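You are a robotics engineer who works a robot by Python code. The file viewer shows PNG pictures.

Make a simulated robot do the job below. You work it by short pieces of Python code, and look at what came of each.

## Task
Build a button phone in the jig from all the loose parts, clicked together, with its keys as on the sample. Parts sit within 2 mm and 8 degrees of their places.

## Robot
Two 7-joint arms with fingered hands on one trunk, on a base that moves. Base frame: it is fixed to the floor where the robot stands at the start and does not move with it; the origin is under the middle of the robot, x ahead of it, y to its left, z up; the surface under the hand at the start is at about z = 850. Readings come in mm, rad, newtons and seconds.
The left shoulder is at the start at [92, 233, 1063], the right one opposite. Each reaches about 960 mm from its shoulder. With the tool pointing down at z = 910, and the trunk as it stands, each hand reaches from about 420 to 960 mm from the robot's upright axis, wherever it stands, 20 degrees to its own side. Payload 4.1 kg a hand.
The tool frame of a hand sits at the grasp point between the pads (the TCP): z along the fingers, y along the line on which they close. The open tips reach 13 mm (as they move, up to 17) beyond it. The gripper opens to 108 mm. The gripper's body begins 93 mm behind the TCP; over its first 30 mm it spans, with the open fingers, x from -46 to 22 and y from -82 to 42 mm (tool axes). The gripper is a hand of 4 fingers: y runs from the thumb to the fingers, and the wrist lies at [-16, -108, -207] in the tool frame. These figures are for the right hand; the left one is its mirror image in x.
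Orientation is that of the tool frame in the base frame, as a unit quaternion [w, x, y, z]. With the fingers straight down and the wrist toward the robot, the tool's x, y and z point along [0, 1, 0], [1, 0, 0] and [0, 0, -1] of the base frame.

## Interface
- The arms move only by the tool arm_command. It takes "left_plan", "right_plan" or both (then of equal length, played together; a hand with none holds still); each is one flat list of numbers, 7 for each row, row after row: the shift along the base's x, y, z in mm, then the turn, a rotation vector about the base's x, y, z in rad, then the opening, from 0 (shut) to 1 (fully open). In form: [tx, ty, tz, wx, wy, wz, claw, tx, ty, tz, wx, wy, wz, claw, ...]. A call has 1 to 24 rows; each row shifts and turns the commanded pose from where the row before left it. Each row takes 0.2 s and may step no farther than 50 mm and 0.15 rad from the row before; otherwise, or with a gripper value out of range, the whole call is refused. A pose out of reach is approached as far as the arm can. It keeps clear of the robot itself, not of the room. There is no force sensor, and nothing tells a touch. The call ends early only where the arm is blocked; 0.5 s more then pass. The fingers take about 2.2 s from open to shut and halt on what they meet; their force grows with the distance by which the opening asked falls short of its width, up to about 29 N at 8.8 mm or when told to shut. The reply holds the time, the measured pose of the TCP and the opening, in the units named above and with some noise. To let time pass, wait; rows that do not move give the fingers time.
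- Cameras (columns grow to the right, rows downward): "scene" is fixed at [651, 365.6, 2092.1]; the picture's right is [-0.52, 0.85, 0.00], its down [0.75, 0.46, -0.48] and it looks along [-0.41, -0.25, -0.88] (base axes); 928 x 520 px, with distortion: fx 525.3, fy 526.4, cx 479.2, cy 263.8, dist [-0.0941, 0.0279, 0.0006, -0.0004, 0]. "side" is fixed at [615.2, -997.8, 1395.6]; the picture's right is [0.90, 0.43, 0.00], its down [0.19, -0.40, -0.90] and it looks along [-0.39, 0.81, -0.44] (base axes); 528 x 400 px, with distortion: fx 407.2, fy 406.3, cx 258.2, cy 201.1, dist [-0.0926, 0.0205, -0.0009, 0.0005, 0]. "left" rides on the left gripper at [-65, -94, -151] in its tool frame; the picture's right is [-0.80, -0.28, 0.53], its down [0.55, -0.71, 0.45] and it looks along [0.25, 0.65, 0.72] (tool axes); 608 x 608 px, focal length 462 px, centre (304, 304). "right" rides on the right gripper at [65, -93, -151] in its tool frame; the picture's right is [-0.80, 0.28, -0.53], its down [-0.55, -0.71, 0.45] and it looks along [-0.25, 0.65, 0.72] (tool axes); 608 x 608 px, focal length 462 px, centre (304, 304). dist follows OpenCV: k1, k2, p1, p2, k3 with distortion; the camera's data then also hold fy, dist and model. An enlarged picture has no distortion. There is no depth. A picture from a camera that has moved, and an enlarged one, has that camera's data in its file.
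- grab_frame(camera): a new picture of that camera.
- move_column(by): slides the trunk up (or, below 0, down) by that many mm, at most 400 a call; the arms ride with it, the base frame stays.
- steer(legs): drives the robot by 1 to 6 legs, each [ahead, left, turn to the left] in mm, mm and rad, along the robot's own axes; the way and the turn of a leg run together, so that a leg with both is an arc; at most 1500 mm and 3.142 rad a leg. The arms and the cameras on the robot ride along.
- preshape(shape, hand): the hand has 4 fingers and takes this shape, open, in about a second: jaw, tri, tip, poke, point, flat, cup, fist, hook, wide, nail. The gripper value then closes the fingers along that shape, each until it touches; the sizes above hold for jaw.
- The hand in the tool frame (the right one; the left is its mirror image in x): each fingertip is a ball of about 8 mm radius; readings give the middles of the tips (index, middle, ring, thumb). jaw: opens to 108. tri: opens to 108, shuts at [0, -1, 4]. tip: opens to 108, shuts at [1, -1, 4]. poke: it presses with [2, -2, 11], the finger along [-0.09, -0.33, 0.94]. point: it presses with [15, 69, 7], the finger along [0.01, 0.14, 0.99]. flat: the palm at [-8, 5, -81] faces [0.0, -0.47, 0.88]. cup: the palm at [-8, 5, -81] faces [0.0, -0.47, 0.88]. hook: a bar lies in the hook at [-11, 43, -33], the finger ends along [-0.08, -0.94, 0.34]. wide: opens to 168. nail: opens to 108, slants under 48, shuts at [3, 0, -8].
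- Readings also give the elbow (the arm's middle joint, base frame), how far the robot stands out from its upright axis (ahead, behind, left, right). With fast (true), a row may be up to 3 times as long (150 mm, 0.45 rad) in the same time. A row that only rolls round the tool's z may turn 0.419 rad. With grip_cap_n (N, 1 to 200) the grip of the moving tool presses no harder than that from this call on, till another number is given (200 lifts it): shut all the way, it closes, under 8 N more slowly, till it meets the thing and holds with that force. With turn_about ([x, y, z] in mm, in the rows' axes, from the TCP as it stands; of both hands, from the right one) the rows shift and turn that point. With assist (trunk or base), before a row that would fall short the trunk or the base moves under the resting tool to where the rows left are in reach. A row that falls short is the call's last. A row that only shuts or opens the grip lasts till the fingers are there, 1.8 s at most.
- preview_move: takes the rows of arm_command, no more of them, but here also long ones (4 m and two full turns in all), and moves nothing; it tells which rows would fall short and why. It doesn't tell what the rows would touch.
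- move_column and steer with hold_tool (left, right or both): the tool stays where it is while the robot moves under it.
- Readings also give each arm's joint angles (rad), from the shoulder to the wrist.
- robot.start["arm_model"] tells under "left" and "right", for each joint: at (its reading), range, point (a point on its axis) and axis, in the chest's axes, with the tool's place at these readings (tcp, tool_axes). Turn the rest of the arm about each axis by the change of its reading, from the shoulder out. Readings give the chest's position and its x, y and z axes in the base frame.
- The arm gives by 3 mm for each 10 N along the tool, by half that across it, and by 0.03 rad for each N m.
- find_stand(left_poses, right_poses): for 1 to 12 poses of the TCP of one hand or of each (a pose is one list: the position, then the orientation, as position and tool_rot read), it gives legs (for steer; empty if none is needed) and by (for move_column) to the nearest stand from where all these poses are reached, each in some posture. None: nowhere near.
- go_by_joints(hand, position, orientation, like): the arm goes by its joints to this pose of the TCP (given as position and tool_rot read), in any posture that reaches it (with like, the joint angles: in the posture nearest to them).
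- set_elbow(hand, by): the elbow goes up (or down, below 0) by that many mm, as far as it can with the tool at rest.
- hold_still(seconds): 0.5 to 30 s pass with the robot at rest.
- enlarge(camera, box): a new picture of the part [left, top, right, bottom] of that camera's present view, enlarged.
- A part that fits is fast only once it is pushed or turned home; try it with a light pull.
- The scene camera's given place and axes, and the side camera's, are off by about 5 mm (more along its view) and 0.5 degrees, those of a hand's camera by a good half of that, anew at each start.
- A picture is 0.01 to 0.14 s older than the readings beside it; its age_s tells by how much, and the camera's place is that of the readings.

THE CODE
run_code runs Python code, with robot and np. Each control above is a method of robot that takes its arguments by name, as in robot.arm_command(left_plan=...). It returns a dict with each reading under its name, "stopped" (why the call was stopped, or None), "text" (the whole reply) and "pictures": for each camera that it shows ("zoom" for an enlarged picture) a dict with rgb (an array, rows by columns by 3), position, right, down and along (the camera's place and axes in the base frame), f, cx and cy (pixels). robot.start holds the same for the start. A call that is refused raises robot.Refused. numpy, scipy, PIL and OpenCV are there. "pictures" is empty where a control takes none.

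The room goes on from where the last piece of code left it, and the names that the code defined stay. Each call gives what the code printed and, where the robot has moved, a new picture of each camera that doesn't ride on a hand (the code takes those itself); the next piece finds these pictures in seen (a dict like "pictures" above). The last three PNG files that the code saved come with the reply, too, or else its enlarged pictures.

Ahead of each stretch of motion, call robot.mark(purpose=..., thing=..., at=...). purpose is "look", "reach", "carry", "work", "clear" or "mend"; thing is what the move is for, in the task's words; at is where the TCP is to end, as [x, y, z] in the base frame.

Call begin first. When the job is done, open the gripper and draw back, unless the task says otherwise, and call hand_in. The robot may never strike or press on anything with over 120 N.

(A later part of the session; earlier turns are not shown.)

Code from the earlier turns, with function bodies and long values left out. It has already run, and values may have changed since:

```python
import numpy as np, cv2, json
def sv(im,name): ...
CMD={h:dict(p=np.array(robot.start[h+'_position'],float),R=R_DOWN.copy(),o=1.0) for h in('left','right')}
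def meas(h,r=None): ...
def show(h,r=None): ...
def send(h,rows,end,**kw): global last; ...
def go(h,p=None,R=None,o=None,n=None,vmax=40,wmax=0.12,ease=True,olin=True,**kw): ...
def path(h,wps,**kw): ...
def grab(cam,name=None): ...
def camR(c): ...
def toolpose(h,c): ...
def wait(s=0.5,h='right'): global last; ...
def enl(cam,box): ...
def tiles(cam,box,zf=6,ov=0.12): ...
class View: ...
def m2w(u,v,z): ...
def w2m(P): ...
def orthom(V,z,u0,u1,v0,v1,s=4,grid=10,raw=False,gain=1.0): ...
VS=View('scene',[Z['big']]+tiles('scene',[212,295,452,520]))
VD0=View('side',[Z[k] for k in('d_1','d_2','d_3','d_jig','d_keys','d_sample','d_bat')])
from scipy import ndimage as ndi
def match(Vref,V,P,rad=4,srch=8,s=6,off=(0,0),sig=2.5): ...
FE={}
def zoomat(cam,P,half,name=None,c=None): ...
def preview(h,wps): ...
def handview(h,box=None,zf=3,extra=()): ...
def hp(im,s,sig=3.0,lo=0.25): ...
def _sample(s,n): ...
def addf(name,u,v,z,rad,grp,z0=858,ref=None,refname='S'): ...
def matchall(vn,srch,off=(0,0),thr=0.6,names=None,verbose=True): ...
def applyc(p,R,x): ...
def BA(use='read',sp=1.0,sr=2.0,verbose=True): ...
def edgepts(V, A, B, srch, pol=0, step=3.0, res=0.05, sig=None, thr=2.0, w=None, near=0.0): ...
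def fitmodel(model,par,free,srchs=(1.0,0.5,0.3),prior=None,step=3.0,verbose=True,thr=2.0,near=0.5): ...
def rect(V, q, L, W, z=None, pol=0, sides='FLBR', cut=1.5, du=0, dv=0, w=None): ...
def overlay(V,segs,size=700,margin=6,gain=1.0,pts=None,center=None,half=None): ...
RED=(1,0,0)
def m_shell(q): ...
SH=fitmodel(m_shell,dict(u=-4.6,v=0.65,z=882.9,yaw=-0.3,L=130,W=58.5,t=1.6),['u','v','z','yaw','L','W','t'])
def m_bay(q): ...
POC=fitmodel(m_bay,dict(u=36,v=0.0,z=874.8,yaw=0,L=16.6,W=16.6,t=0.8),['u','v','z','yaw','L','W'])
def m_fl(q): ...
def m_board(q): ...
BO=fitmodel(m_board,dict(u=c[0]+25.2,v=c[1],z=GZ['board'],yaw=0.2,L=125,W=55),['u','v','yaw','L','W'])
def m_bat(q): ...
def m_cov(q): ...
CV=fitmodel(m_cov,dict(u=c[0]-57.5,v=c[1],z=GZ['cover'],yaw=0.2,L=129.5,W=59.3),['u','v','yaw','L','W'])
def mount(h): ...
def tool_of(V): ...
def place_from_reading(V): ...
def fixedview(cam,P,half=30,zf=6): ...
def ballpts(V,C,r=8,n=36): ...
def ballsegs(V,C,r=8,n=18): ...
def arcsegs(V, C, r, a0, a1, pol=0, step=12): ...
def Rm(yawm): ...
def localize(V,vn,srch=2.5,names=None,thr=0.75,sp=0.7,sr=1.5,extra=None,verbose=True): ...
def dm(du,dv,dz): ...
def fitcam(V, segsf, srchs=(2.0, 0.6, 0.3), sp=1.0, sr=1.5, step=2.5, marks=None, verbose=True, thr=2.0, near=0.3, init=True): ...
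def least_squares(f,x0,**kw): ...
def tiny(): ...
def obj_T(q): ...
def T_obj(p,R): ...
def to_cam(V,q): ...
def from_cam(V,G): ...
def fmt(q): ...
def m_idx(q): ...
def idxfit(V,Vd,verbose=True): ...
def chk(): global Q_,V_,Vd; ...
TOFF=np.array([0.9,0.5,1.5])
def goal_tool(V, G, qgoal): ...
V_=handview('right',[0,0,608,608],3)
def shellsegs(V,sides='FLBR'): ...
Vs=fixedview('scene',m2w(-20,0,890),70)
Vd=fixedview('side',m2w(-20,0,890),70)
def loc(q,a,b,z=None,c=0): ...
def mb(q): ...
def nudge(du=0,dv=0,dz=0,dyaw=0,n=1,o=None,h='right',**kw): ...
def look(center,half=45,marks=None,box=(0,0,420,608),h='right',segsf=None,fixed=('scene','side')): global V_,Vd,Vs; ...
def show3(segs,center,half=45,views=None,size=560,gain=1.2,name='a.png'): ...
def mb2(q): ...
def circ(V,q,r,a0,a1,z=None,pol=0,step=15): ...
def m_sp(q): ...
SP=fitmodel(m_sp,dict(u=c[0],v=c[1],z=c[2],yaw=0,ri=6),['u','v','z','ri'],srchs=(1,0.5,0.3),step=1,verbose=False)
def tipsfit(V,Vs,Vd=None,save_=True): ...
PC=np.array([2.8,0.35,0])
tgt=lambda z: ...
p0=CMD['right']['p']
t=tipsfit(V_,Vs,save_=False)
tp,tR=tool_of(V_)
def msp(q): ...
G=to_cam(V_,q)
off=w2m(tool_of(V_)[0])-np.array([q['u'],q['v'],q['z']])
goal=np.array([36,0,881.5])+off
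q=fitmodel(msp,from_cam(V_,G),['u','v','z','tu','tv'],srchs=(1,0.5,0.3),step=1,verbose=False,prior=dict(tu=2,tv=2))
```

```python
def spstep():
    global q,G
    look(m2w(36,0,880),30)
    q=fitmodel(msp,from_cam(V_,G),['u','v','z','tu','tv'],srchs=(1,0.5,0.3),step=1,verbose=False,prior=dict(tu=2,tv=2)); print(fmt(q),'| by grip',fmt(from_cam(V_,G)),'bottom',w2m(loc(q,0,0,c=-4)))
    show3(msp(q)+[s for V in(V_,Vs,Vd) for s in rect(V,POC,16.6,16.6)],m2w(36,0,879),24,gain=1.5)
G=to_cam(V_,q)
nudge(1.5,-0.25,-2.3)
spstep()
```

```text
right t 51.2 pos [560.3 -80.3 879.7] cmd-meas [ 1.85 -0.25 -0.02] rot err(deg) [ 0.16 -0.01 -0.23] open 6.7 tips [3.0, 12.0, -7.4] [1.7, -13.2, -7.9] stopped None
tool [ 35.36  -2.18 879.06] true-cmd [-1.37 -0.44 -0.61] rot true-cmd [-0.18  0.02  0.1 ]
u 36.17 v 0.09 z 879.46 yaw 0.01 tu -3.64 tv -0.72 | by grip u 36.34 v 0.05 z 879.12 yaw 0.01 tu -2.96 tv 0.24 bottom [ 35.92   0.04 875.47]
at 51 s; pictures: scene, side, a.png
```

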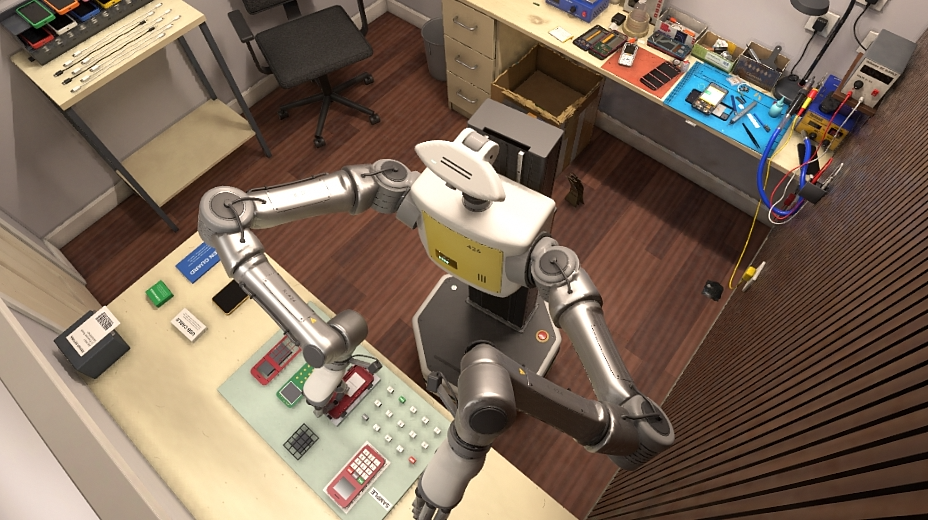

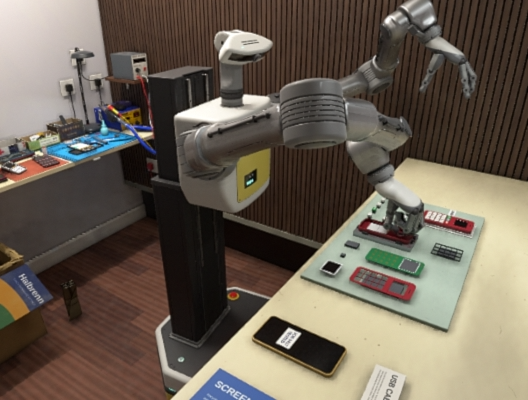

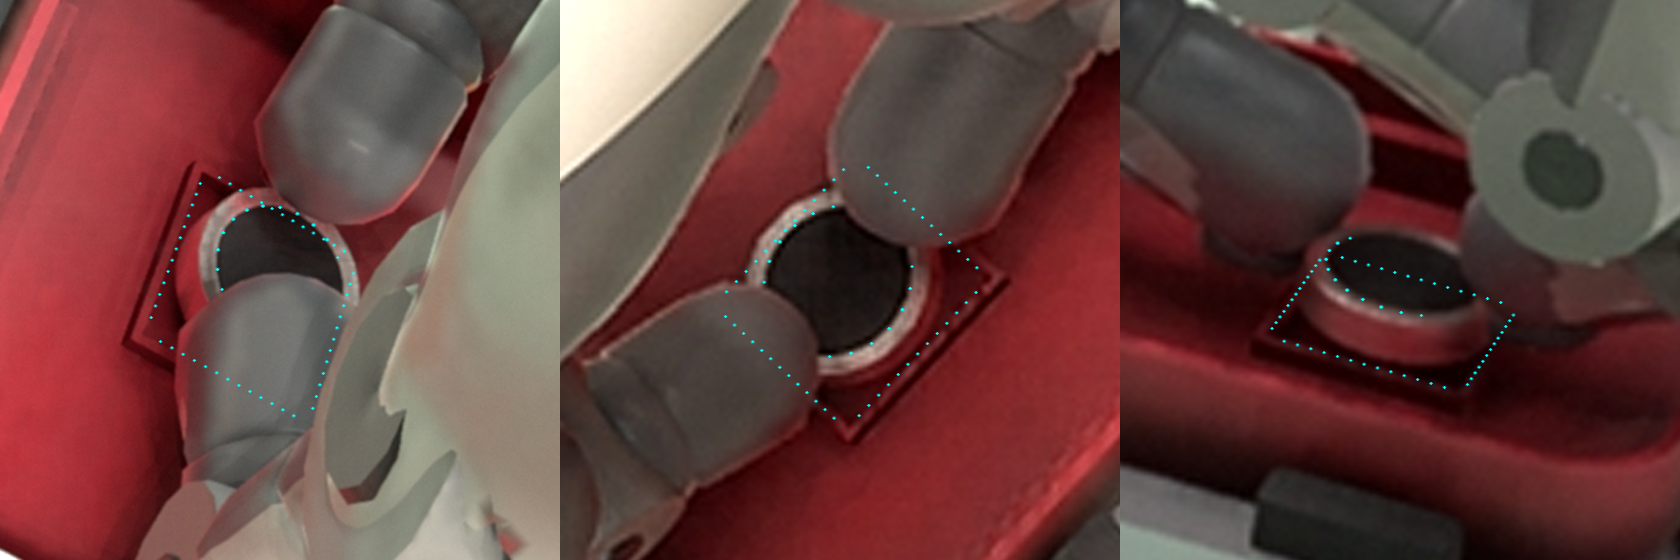

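```python
G=to_cam(V_,q)
nudge(0,0,-1.6)
spstep()
```

```text
right t 51.7 pos [560.6 -79.2 878.1] cmd-meas [ 1.55 -1.35 -0.02] rot err(deg) [ 0.16 -0.01 -0.23] open 7.2 tips [4.1, 10.9, -6.6] [1.7, -13.2, -7.9] stopped None
tool [ 36.24  -2.29 877.69] true-cmd [-0.5  -0.54 -0.39] rot true-cmd [-0.18 -0.    0.11]
u 36.82 v -0.14 z 877.88 yaw 0.02 tu -1.79 tv -1.35 | by grip u 37.05 v -0.01 z 878.08 yaw 0.02 tu -3.61 tv -0.71 bottom [ 36.69  -0.23 873.89]
at 52 s; pictures: scene, side, a.png
```

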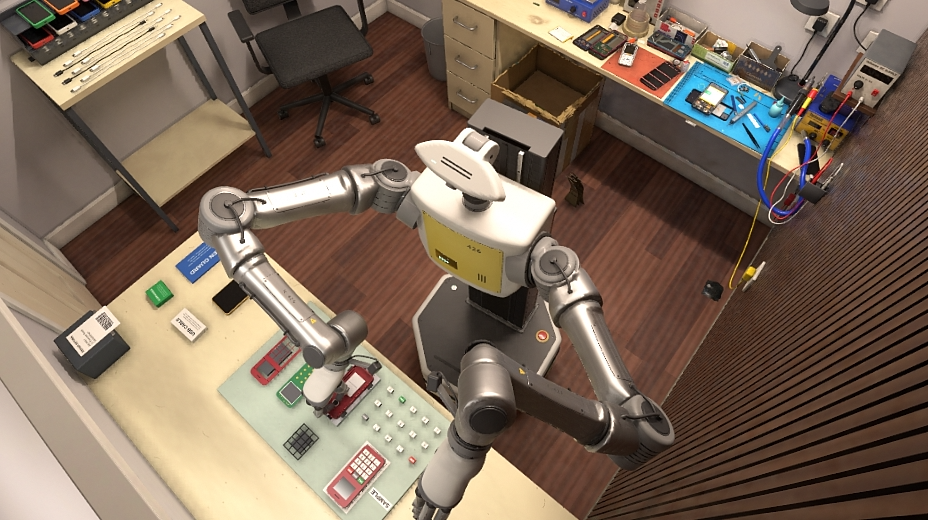

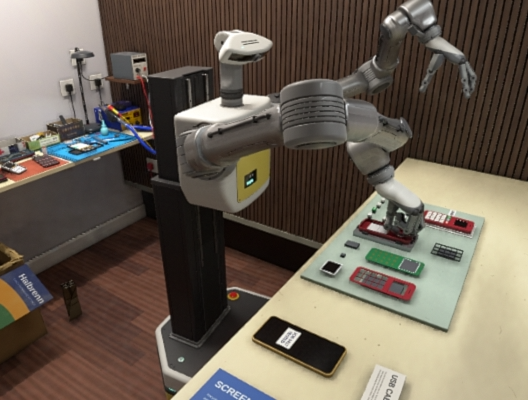

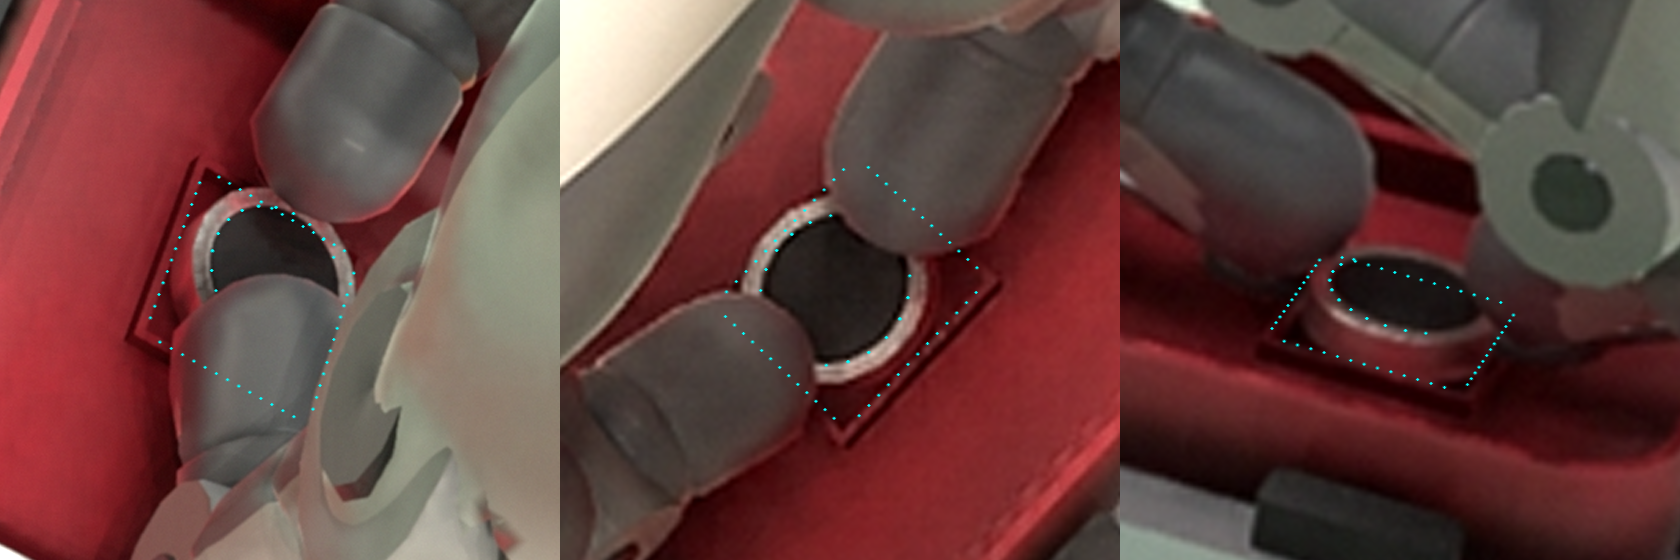

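```python
robot.mark(purpose='work',thing='speaker',at=list(m2w(36,0,875)))
G=to_cam(V_,q)
nudge(-0.5,0,-3.5,n=2,ease=False)
spstep()
```

```text
right t 52.3 pos [560.9 -80.9 876.8] cmd-meas [ 0.75  0.43 -2.22] rot err(deg) [ 0.18  0.15 -0.14] open 7.3 tips [2.8, 11.0, -8.1] [1.7, -13.2, -7.9] stopped None
tool [ 36.17  -2.25 876.62] true-cmd [-0.06 -0.51  2.04] rot true-cmd [-0.16 -0.17  0.12]
u 36.41 v -0.03 z 876.84 yaw 0.04 tu 0.11 tv -0.20 | by grip u 36.75 v -0.11 z 876.82 yaw 0.04 tu -1.62 tv -1.30 bottom [ 36.42  -0.05 872.84]
at 52 s; pictures: scene, side, a.png
```

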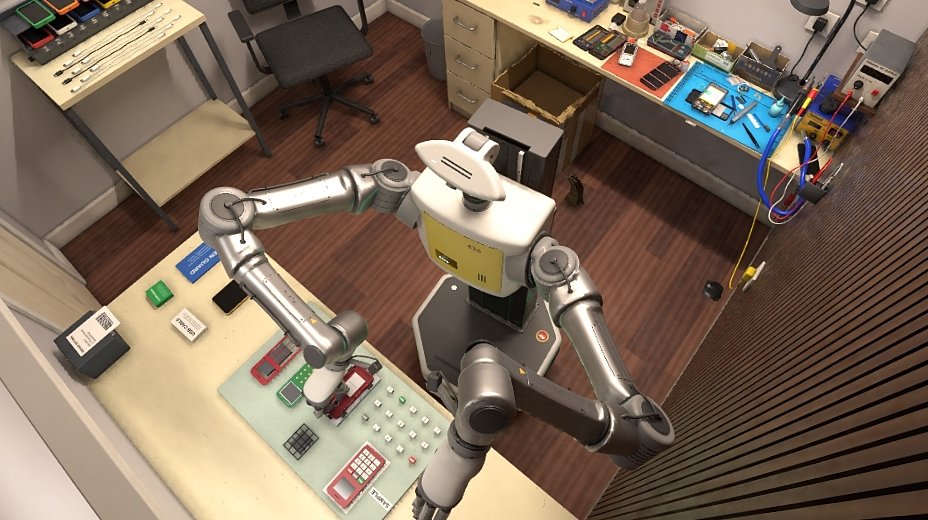

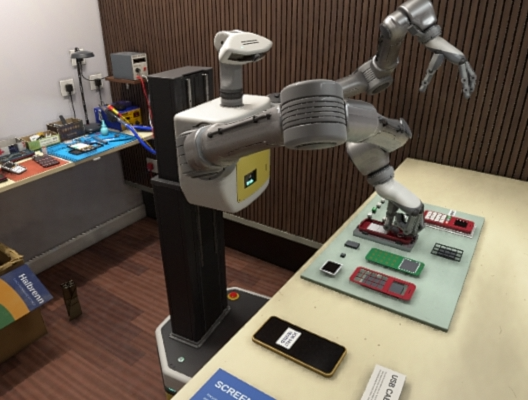

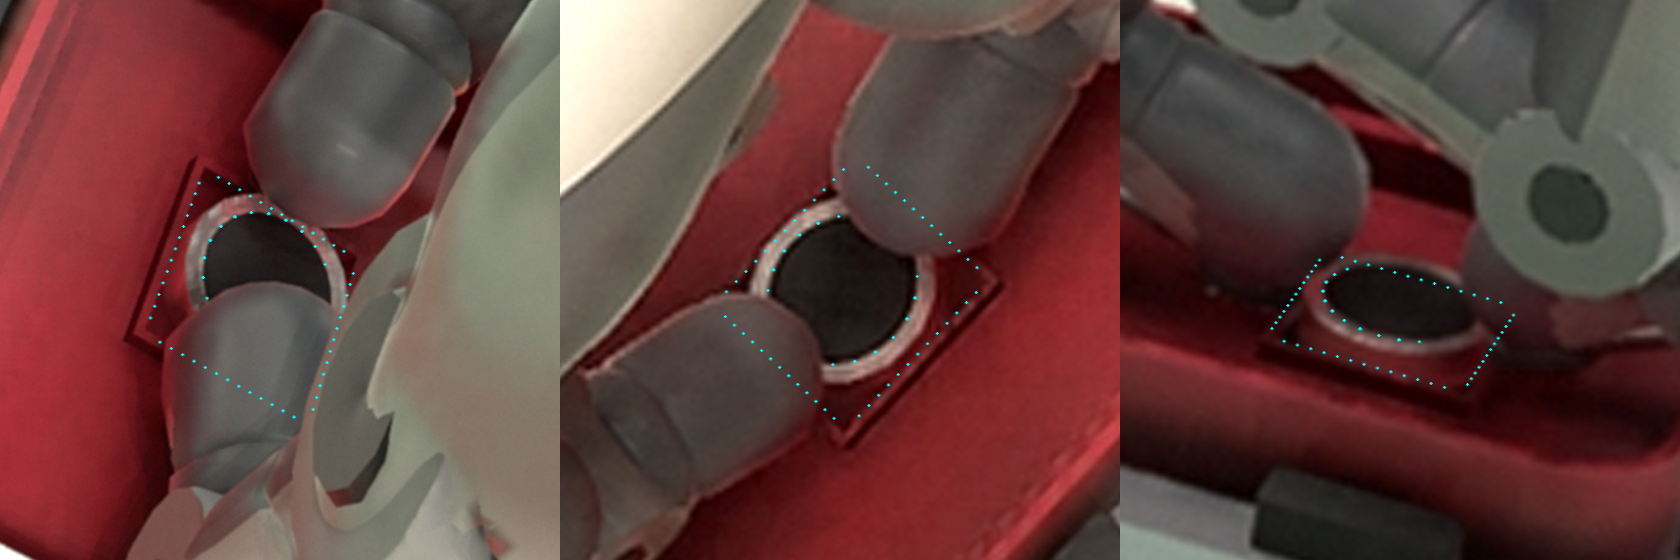

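```python
G=to_cam(V_,q)
nudge(0,0,3.8,n=2,ease=False)
spstep()
Vs2=fixedview('scene',m2w(0,0,880),75); Vd2=fixedview('side',m2w(0,0,880),75)
def m_shell2(q,Vs,Vd,ss='FBL',sd='LR'):
    L,W,t=SH0['L'],SH0['W'],SH0['t']
    S=[]
    if 'F' in ss: S+=rect(Vs,q,L,W,sides='F',cut=11,pol=1,w=(1,-.5,-.5))+rect(Vs,q,L-2*t,W-2*t,sides='F',cut=11,pol=-1,w=RED)
    if 'B' in ss: S+=rect(Vs,q,L,W,sides='B',cut=11,pol=1,w=(1,-.5,-.5))+rect(Vs,q,L-2*t,W-2*t,sides='B',cut=11,pol=-1,w=RED)
    if 'R' in ss: S+=rect(Vs,q,L,W,sides='R',cut=11,pol=1,w=(1,-.5,-.5))+rect(Vs,q,L-2*t,W-2*t,sides='R',cut=11,pol=-1,w=RED)
    if 'L' in ss: S+=rect(Vs,q,L,W,sides='L',cut=11,pol=1,w=RED)
    if 'L' in sd: S+=rect(Vd,q,L,W,sides='L',cut=11,pol=1,w=(1,-.5,-.5))
    if 'R' in sd: S+=rect(Vd,q,L,W,sides='R',cut=11,pol=1,w=RED)
    return S
SH0={k:SH[k] for k in('u','v','z','yaw','L','W','t')}
s=fitmodel(lambda q:m_shell2(q,Vs2,Vd2),dict(SH0,tu=0,tv=0),['u','v','z','yaw','tu'],srchs=(1.5,0.6,0.3))
```

```text
right t 53.0 pos [561. -81. 877.] cmd-meas [0.65 0.53 1.38] rot err(deg) [ 0.09  0.07 -0.23] open 6.8 tips [3.0, 11.2, -7.4] [1.7, -13.2, -7.9] stopped None
tool [ 36.35  -2.34 876.84] true-cmd [ 0.12 -0.6  -1.53] rot true-cmd [-0.17 -0.07  0.19]
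u 36.42 v -0.19 z 876.92 yaw 0.10 tu -0.27 tv -0.16 | by grip u 36.59 v -0.12 z 877.06 yaw 0.10 tu 0.01 tv -0.22 bottom [ 36.4   -0.2  872.92]
{'u': 0.29, 'v': -0.32, 'z': 882.37, 'yaw': -0.01, 'tu': -0.25} | edges - 3:0.06/0.02 6:-0.07/0.04 9:0.04/0.01 35:-0.00/0.01 - 30:-0.00/0.05
at 53 s; pictures: scene, side, a.png
```

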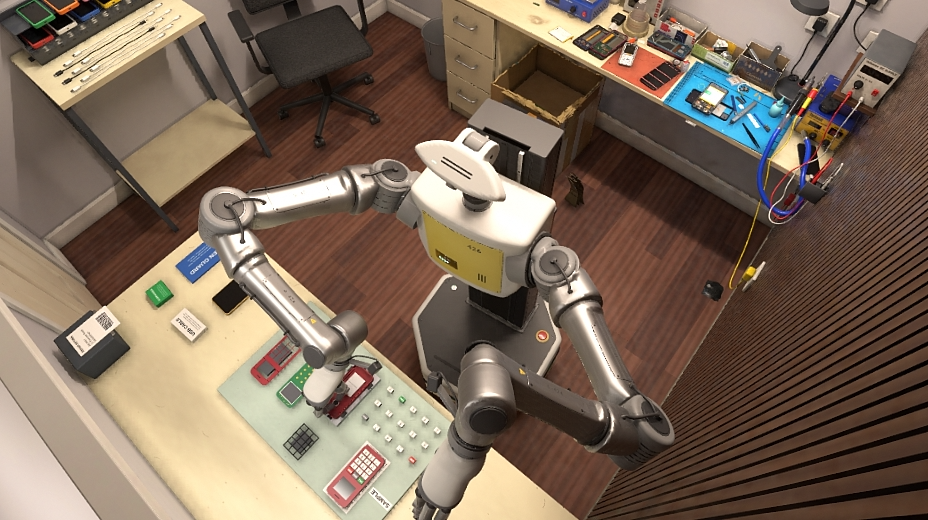

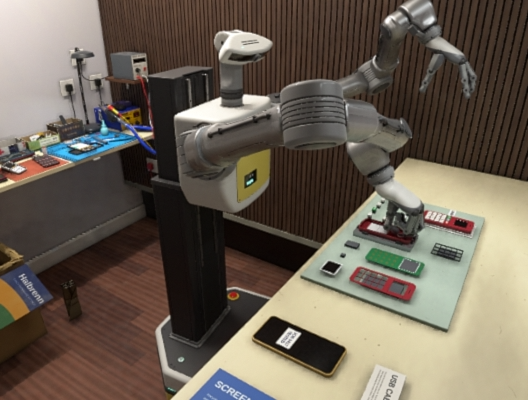

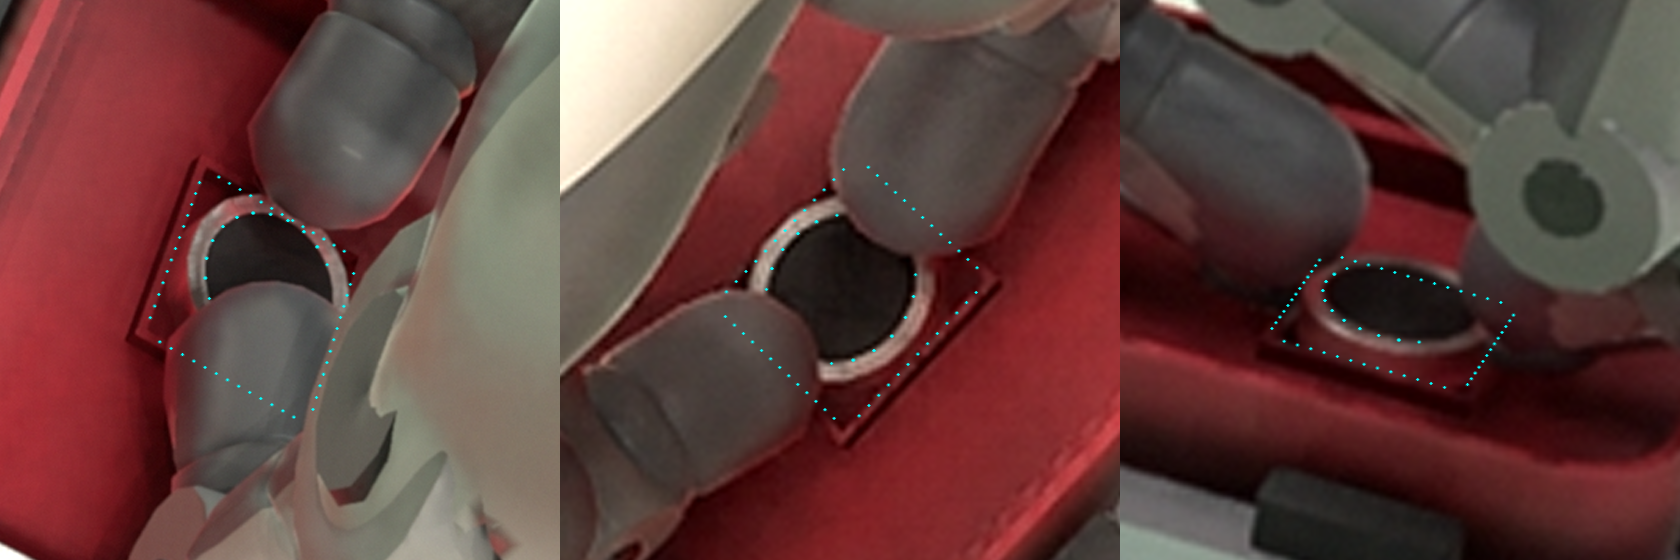

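```python
G=to_cam(V_,q)
nudge(0,0,1.5)
spstep()
```

```text
right t 53.7 pos [561.2 -81.1 878.5] cmd-meas [0.45 0.63 1.38] rot err(deg) [ 0.23 -0.1  -0.14] open 6.5 tips [3.0, 11.2, -7.4] [1.7, -13.2, -7.9] stopped None
tool [ 36.1   -2.35 877.99] true-cmd [-0.13 -0.6  -1.89] rot true-cmd [-0.2   0.    0.11]
u 36.45 v -0.16 z 877.83 yaw 0.02 tu -0.99 tv 0.30 | by grip u 36.17 v -0.20 z 878.07 yaw 0.02 tu -0.34 tv -0.21 bottom [ 36.38  -0.13 873.83]
at 54 s; pictures: scene, side, a.png
```

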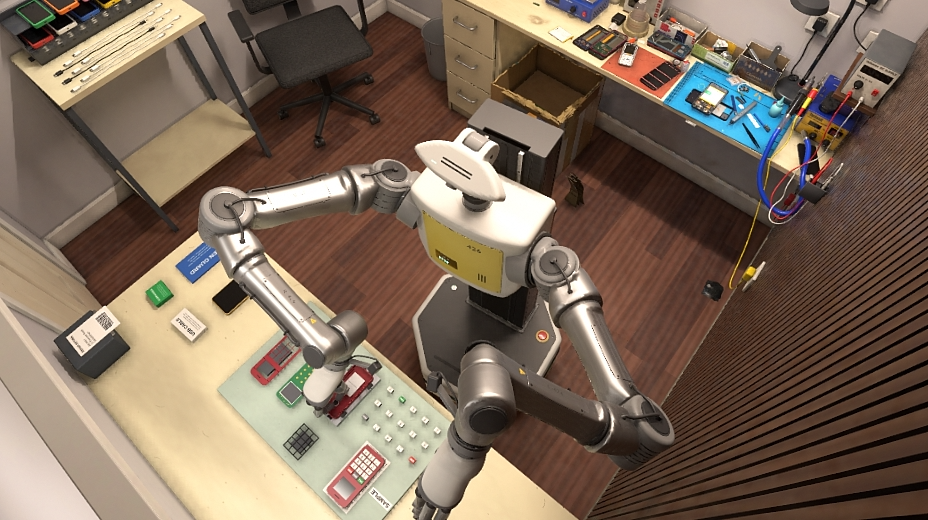

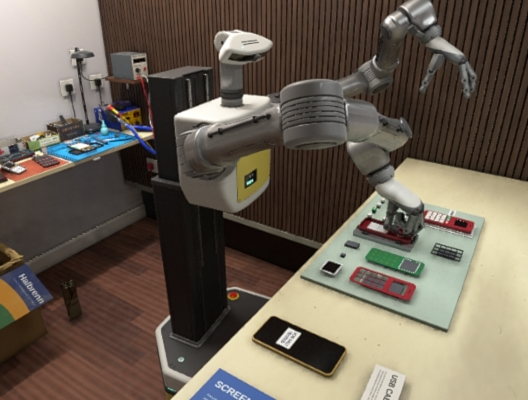

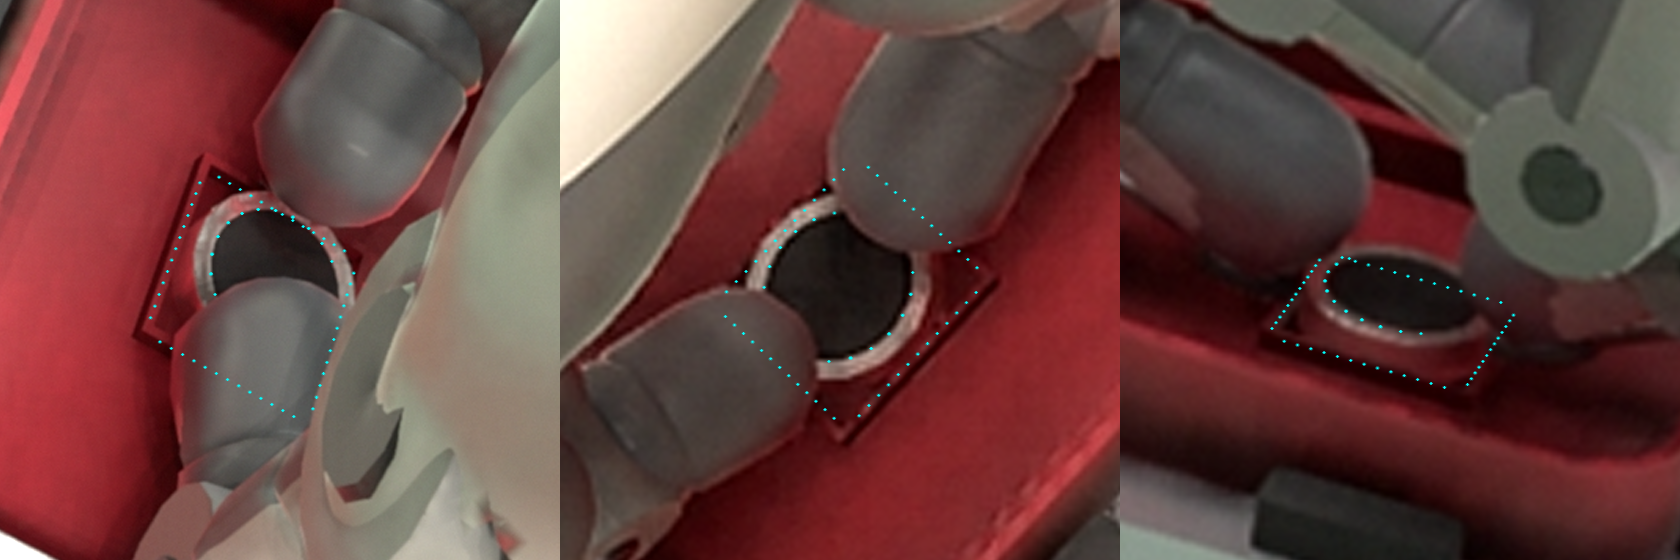

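```python
robot.mark(purpose='clear',thing='speaker',at=list(m2w(36,-3,900)))
p0=CMD['right']['p']
path('right',[dict(p=p0+dm(0,0,-2.5),n=1),dict(o=0.11,n=1),dict(p=p0+dm(0,-2,22),n=2)])
robot.mark(purpose='reach',thing='board',at=list(m2w(BO['u']-28,BO['v'],873)))
path('right',[dict(p=m2w(BO['u']-27,BO['v'],912),R=Rm(-90),n=14)])
last=robot.preshape(shape='tri',hand='right'); CMD['right']['o']=1.0
path('right',[dict(p=m2w(BO['u']-27,BO['v'],886),o=0.60,n=5,olin=False)])
print(last['right_fingertips'],last['right_joint angles'],last['right_elbow'])
KM=[k for k in FE if k[:3] in('key','mat','tab','dot') or k[:2]=='bo' or k=='slot']
look(m2w(BO['u']-27,BO['v'],872),60,box=(0,0,608,608))
tp,tR=tool_of(V_); T=(V_.tips+TOFF)@tR.T+tp; print(w2m(T))
show3([s for V in(V_,Vd) for i,r in((0,7.3),(1,7.3),(3,8.4)) for s in ballsegs(V,T[i],r)],m2w(BO['u']-27,BO['v'],875),60,views=(V_,Vd),size=750)
sv(V_.pics[0]['rgb'],'b.png')
```

```text
right t 55.6 pos [561.4 -83.5 900.3] cmd-meas [-0.04  1.05  1.58] rot err(deg) [ 0.07 -0.09 -0.14] open 13.0 tips [1.8, 14.0, -7.2] [1.0, -14.9, -9.6] stopped None
right t 58.8 pos [ 538.5 -179.4  910.5] cmd-meas [ 0.16 -0.34  1.5 ] rot err(deg) [ 0.11 -0.12  0.01] open 13.0 tips [1.8, 14.0, -7.2] [1.0, -14.9, -9.6] stopped None
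right t 61.2 pos [ 538.5 -179.6  884.5] cmd-meas [ 0.16 -0.14  1.5 ] rot err(deg) [ 0.11 -0.12 -0.11] open 65.4 tips [10.1, 41.2, 3.2] [-4.0, -39.4, 3.1] stopped None
[[10.1, 41.2, 3.2], [-10.0, 40.1, 4.2], [-26.7, -7.8, -59.4], [-4.0, -39.4, 3.1]] [1.962, 0.808, -1.915, 1.695, -1.325, 1.737, -0.342] [415.6, -348.3, 1238.7]
tool [  28.34 -102.28  885.35] true-cmd [ 0.41  1.02 -0.65] rot true-cmd [-0.13  0.1   0.1 ]
[[  39.41 -143.97  880.74]
 [  19.3  -142.91  879.77]
 [   2.6   -94.87  943.27]
 [  25.16  -63.39  880.65]]
at 61 s; pictures: scene, side, a.png, b.png
```

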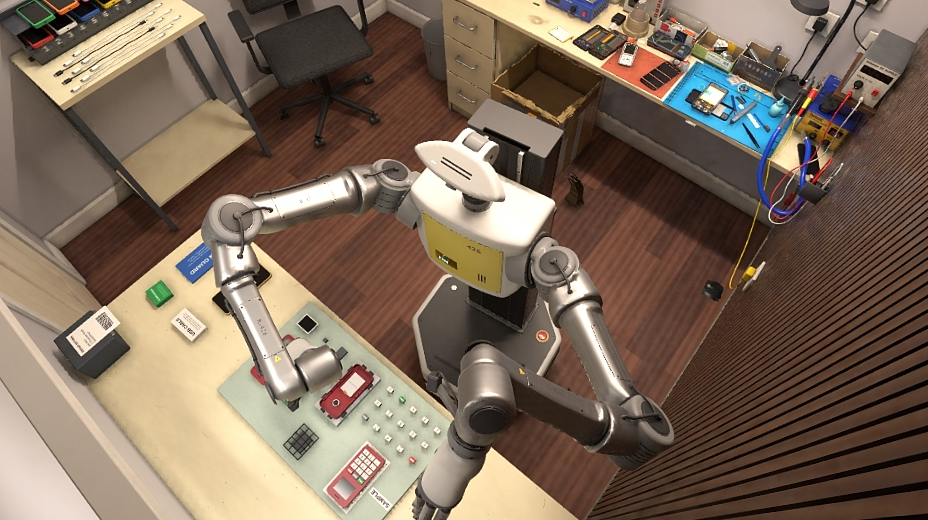

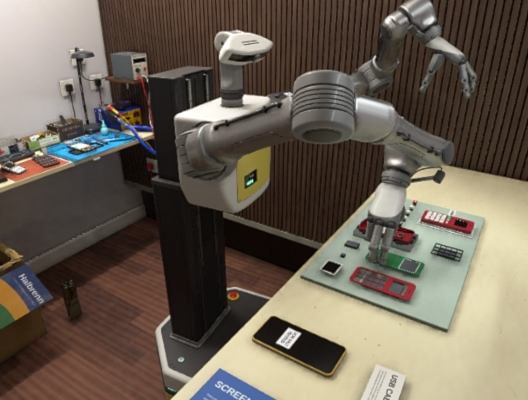

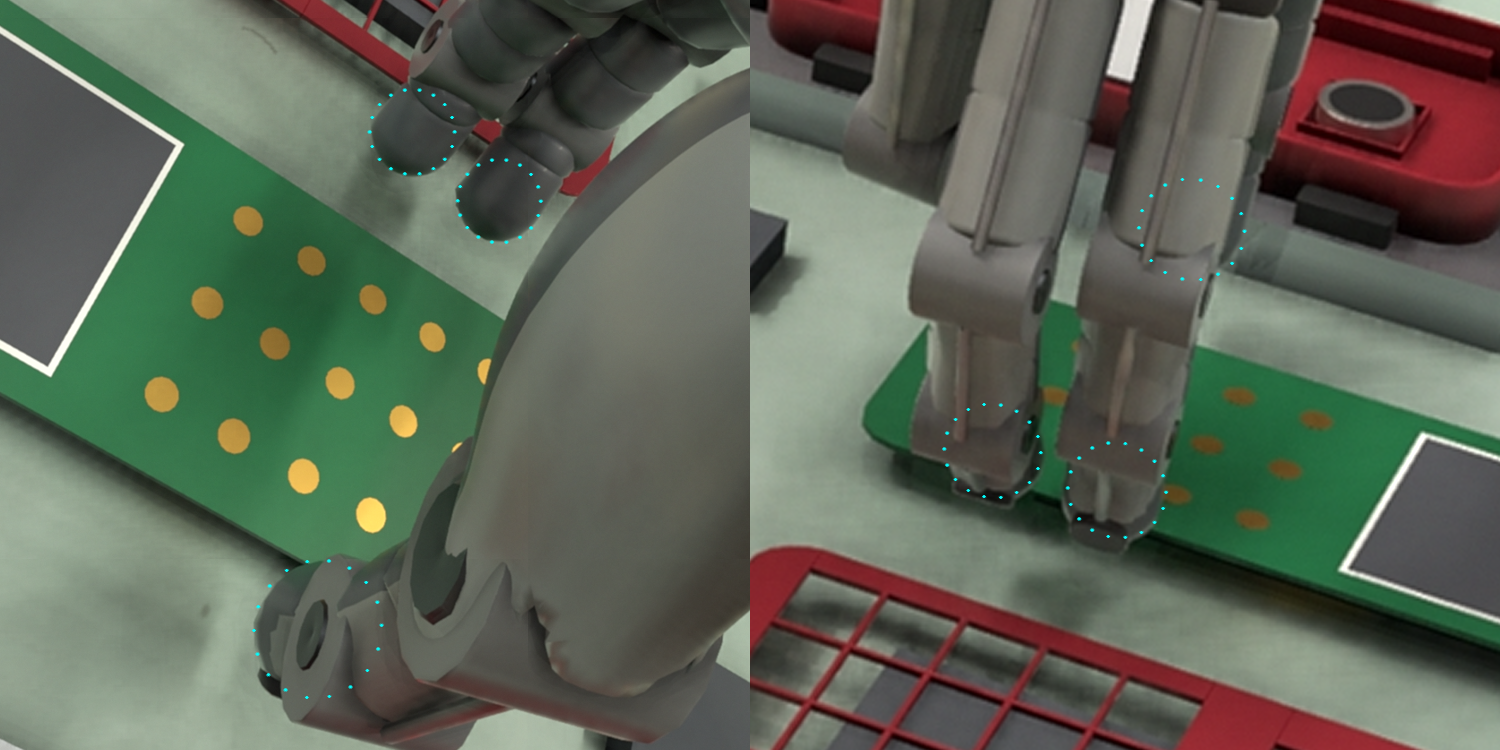

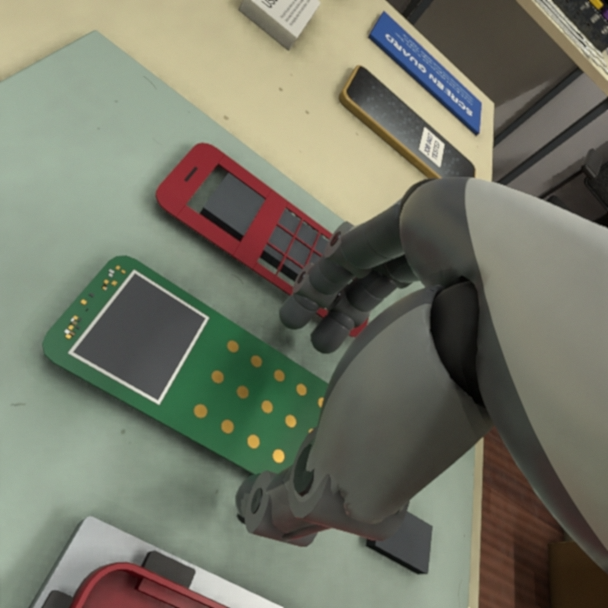

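```python
def shell_now():
    global SH,Vs2,Vd2
    Vs2=fixedview('scene',m2w(0,0,880),75); Vd2=fixedview('side',m2w(0,0,880),75)
    SH=fitmodel(lambda q:m_shell2(q,Vs2,Vd2,'FBLR',''),dict(SH0,tu=0,tv=0),['u','v','yaw'],srchs=(1.5,0.6,0.3)); return SH
shell_now()
fitmodel(lambda q:rect(Vs2,q,50,34,pol=1),dict(u=-20,v=0,z=877.8,yaw=0),['u','v','yaw'],srchs=(1.5,0.6,0.3))
fitmodel(lambda q:circ(Vs2,q,6.37,0,360,pol=-1)+circ(Vd2,q,6.37,0,360,pol=-1),dict(u=36,v=0,z=877,yaw=0),['u','v','z'],srchs=(1,0.5,0.3),step=1,verbose=False)
def dots(V,q,ij=None,r=2.5,step=45):
    return [s for i in range(5) for j in range(3) if ij is None or (i,j) in ij for s in circ(V,dict(T_obj(loc(q,q['d0']-12.6*i,16.6*(1-j)),obj_T(q)[1])),r,0,360,pol=1,step=step)]
def frame(V,q,sides='FLBR'): return rect(V,q,q['fl'],q['fw'],du=q['f0'],pol=1,sides=sides)+rect(V,q,q['fl']-2*q['ft'],q['fw']-2*q['ft'],du=q['f0'],pol=-1,sides=sides)
BO.update(d0=0.4,f0=34.5,fl=37.4,fw=45.4,ft=1.1,tu=0,tv=0)
def dotpts(V,q,ij=None):
    # centres of the gold dots, by their blobs
    out=[]
    for i in range(5):
        for j in range(3):
            if ij is not None and (i,j) not in ij: continue
            g=np.arange(-45,46)*0.1; p,R=obj_T(q); c=np.array([q['d0']-12.6*i,16.6*(1-j),0])
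            P=p+(c+np.stack(np.broadcast_arrays(g[:,None],g[None,:],0.),-1))@R.T
            im=V.sample(V.norm(P)); y=im[...,0]-0.6*im[...,1]-0.4*im[...,2]
            lo,hi=np.percentile(y,15),np.percentile(y,88); 
            if hi-lo<20: continue
            m=np.clip((y-lo)/(hi-lo)*3-1,0,1); lab,n=ndi.label(m>0.3); k=lab[45,45]
            if k==0: continue
            m=m*ndi.binary_dilation(lab==k,iterations=2); A=m.sum()*0.01; cu=(m*g[:,None]).sum()/m.sum(); cv=(m*g[None,:]).sum()/m.sum()
            out.append((i,j,c+[cu,cv,0],A,V.norm(p+R@(c+[cu,cv,0]))))
    return out
def mbo(q): return frame(V_,q)+frame(VS,q)+rect(V_,q,q['L'],q['W'],sides='FR',cut=11,pol=-1,w=RED)+rect(VS,q,q['L'],q['W'],sides='FBR',cut=11,pol=-1,w=RED)+rect(VD0,q,q['L'],q['W'],sides='L',cut=11,pol=-1,w=RED)
BO=fitmodel(mbo,BO,['u','v','yaw','L','W','f0','fl','fw','ft'],srchs=(0.8,0.4,0.3))
for V in(V_,VS): d=dotpts(V,BO); print([(i,j,(c-[BO['d0']-12.6*i,16.6*(1-j),0])[:2].round(2).tolist(),round(A,1)) for i,j,c,A,n in d])
nudge(0,-0.9,-12.7,n=3)
look(m2w(BO['u']-27,BO['v'],872),60,fixed=('side',))
tp,tR=tool_of(V_); T=(V_.tips+TOFF)@tR.T+tp; print(w2m(T))
show3([s for V in(V_,Vd) for i,r in((0,7.3),(1,7.3),(3,8.4)) for s in ballsegs(V,T[i],r)],m2w(BO['u']-27,BO['v'],868),55,views=(V_,Vd),size=750)
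```

```text
{'u': 0.27, 'v': -0.03, 'yaw': -0.01} | edges 11:-0.06/0.05 11:0.03/0.01 10:-0.07/0.03 11:0.06/0.01 35:0.08/0.01 34:-0.00/0.01 35:0.05/0.01
{'u': -19.73, 'v': -0.05, 'yaw': 0.03} | edges 8:-0.03/0.02 2:-0.06/0.00 10:-0.01/0.00 15:-0.01/0.01
{'u': 54.94, 'v': -103.28, 'yaw': 0.04, 'L': 124.94, 'W': 55.35, 'f0': 34.01, 'fl': 37.06, 'fw': 45.06, 'ft': 1.09} | edges 14:-0.01/0.00 11:-0.02/0.01 14:-0.01/0.01 11:-0.01/0.00 13:0.00/0.01 10:-0.01/0.00 13:0.02/0.00 10:0.03/0.00 14:0.02/0.02 11:0.01/0.01 14:0.01/0.01 11:0.00/0.01 13:-0.01/0.01 10:0.00/0.01 13:-0.03/0.01 10:-0.00/0.01 11:-0.00/0.01 34:0.02/0.01 11:0.01/0.01 11:0.00/0.01 34:-0.03/0.03 34:0.01/0.02
[(0, 0, [-0.16, 0.01], np.float32(21.9)), (0, 1, [-0.16, 0.02], np.float32(22.0)), (0, 2, [-0.18, 0.05], np.float32(22.1)), (1, 0, [-0.16, 0.02], np.float32(21.8)), (1, 1, [-0.16, 0.03], np.float32(21.7)), (1, 2, [-0.17, 0.04], np.float32(22.0)), (2, 0, [-0.15, 0.02], np.float32(22.0)), (2, 1, [-0.15, 0.04], np.float32(22.0)), (2, 2, [-0.16, 0.04], np.float32(22.0)), (3, 0, [-0.15, 0.03], np.float32(22.2)), (3, 1, [-0.18, 0.04], np.float32(22.4)), (3, 2, [-0.16, 0.04], np.float32(22.3)), (4, 1, [-1.05, 0.42], np.float32(61.8)), (4, 2, [-1.56, 0.04], np.float32(48.2))]
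[(0, 0, [-0.17, 0.0], np.float32(21.1)), (0, 1, [-0.17, 0.03], np.float32(20.7)), (0, 2, [-0.17, 0.04], np.float32(20.8)), (1, 0, [-0.15, 0.03], np.float32(21.0)), (1, 1, [-0.15, 0.04], np.float32(20.7)), (1, 2, [-0.17, 0.05], np.float32(21.0)), (2, 0, [-0.13, 0.03], np.float32(20.9)), (2, 1, [-0.14, 0.05], np.float32(21.2)), (2, 2, [-0.14, 0.07], np.float32(21.1)), (3, 0, [-0.14, 0.05], np.float32(20.8)), (3, 1, [-0.13, 0.07], np.float32(21.1)), (3, 2, [-0.21, 0.15], np.float32(21.0)), (4, 0, [-0.13, 0.06], np.float32(21.0)), (4, 1, [-0.11, 0.08], np.float32(21.2)), (4, 2, [-0.2, 0.01], np.float32(21.1))]
right t 62.2 pos [ 537.6 -179.4  872.6] cmd-meas [ 0.93 -1.23  0.7 ] rot err(deg) [ 0.11 -0.12 -0.11] open 64.6 tips [11.0, 39.5, 3.6] [-4.0, -39.4, 3.1] stopped None
tool [  27.57 -103.21  873.11] true-cmd [-0.36  0.99 -0.19] rot true-cmd [-0.11  0.12  0.13]
[[  39.55 -143.19  868.07]
 [  18.55 -143.84  867.51]
 [   1.85  -95.74  932.64]
 [  24.37  -64.33  868.43]]
at 62 s; pictures: scene, side, a.png
```

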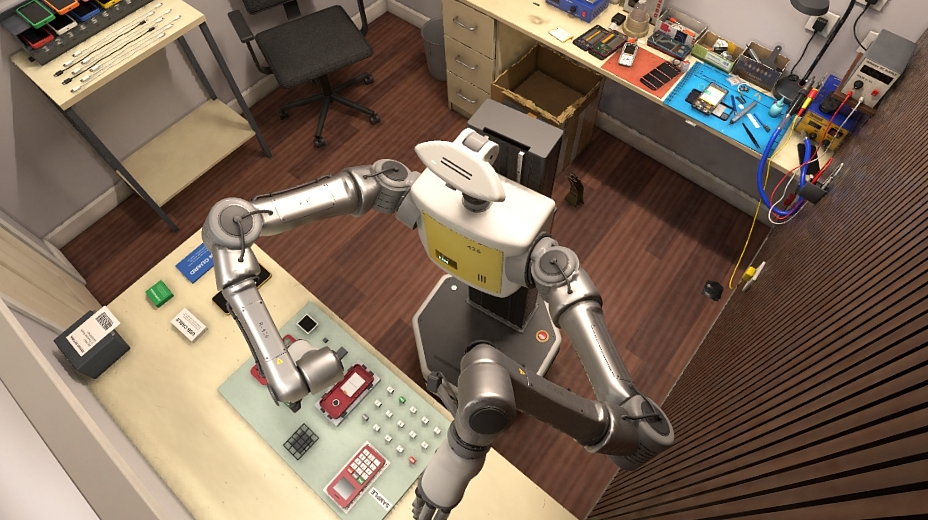

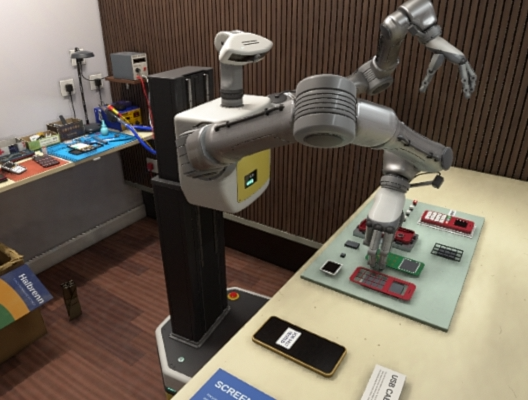

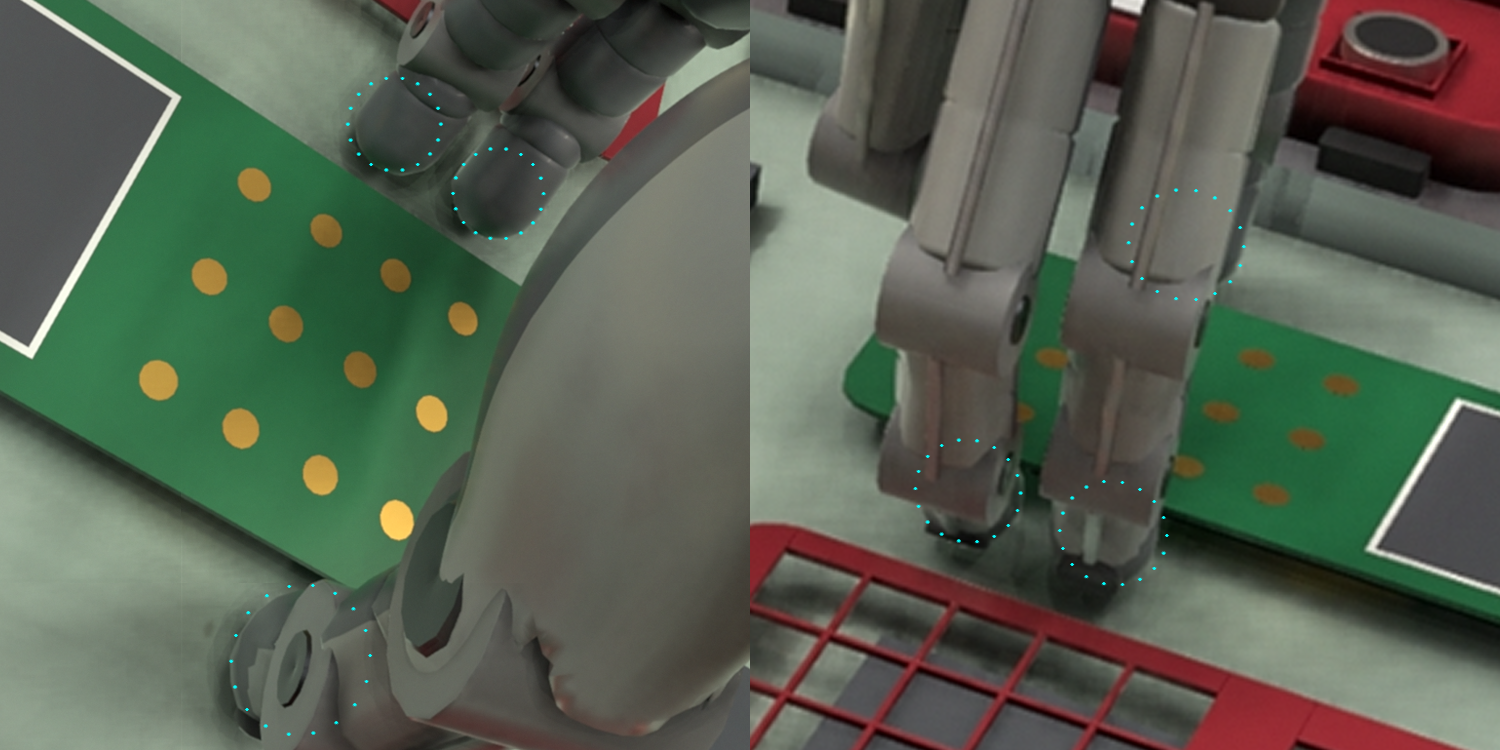

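```python
BO['d0']=0.24
path('right',[dict(p=CMD['right']['p']+dm(0,0,-0.5),n=1),dict(o=0.0,n=1)],grip_cap_n=5)
for k in FE:
    if k[:3]=='dot' or k[:2]=='bo': FE[k]['gone']=['D','R0','R1','R2','R10']
# more fixed marks for this heading: corners of the cover's window etc. are used through edges
KM=[k for k in FE if k[:3] in('key','mat','tab') or k=='slot']
def covsegs(V): return rect(V,CV,CV['L'],CV['W'],sides='FR',cut=11,pol=1,w=(1,-.5,-.5))
look(m2w(BO['u']-10,BO['v'],868),75,fixed=('side',),segsf=covsegs)
fitcam(V_,covsegs,marks=KM,srchs=(3,1,0.5))
def mbo(q,dd=((0,0),(0,1),(0,2),(1,0),(1,1),(1,2),(2,0),(2,1),(2,2),(3,0),(3,1))): return frame(V_,q)+dots(V_,q,dd,r=2.62,step=30)+frame(Vd,q)
q=fitmodel(mbo,BO,['u','v','z','yaw','tu','tv'],srchs=(1.5,0.5,0.3),verbose=False,step=1.5); print(fmt(q))
tp,tR=tool_of(V_); T=(V_.tips+TOFF)@tR.T+tp; print(w2m(T))
show3(mbo(q),m2w(BO['u']-5,BO['v'],868),70,views=(V_,Vd),size=750)
```

```text
right t 63.5 pos [ 539.1 -180.8  872.3] cmd-meas [-0.57  0.17  0.5 ] rot err(deg) [ 0.11 -0.12 -0.11] open 52.2 tips [8.8, 33.1, 3.5] [-3.4, -34.5, 3.2] stopped None
tool [  29.03 -103.15  873.22] true-cmd [1.1  1.05 0.42] rot true-cmd [-0.14  0.11  0.11]
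true-read [ 0.67  1.05  0.92 -0.6  -0.26  0.01] tool(m) [  29.03 -103.15  873.22] | edges 15:0.01 35:-0.01 | marks mat7:0.05 slot:0.07 tab9:0.03
u 55.13 v -102.42 z 867.19 yaw 1.10 tu -0.01 tv -0.08
[[  38.78 -136.74  868.3 ]
 [  19.98 -136.88  868.02]
 [   2.9   -96.14  932.64]
 [  26.46  -69.17  868.43]]
at 63 s; pictures: scene, side, a.png
```

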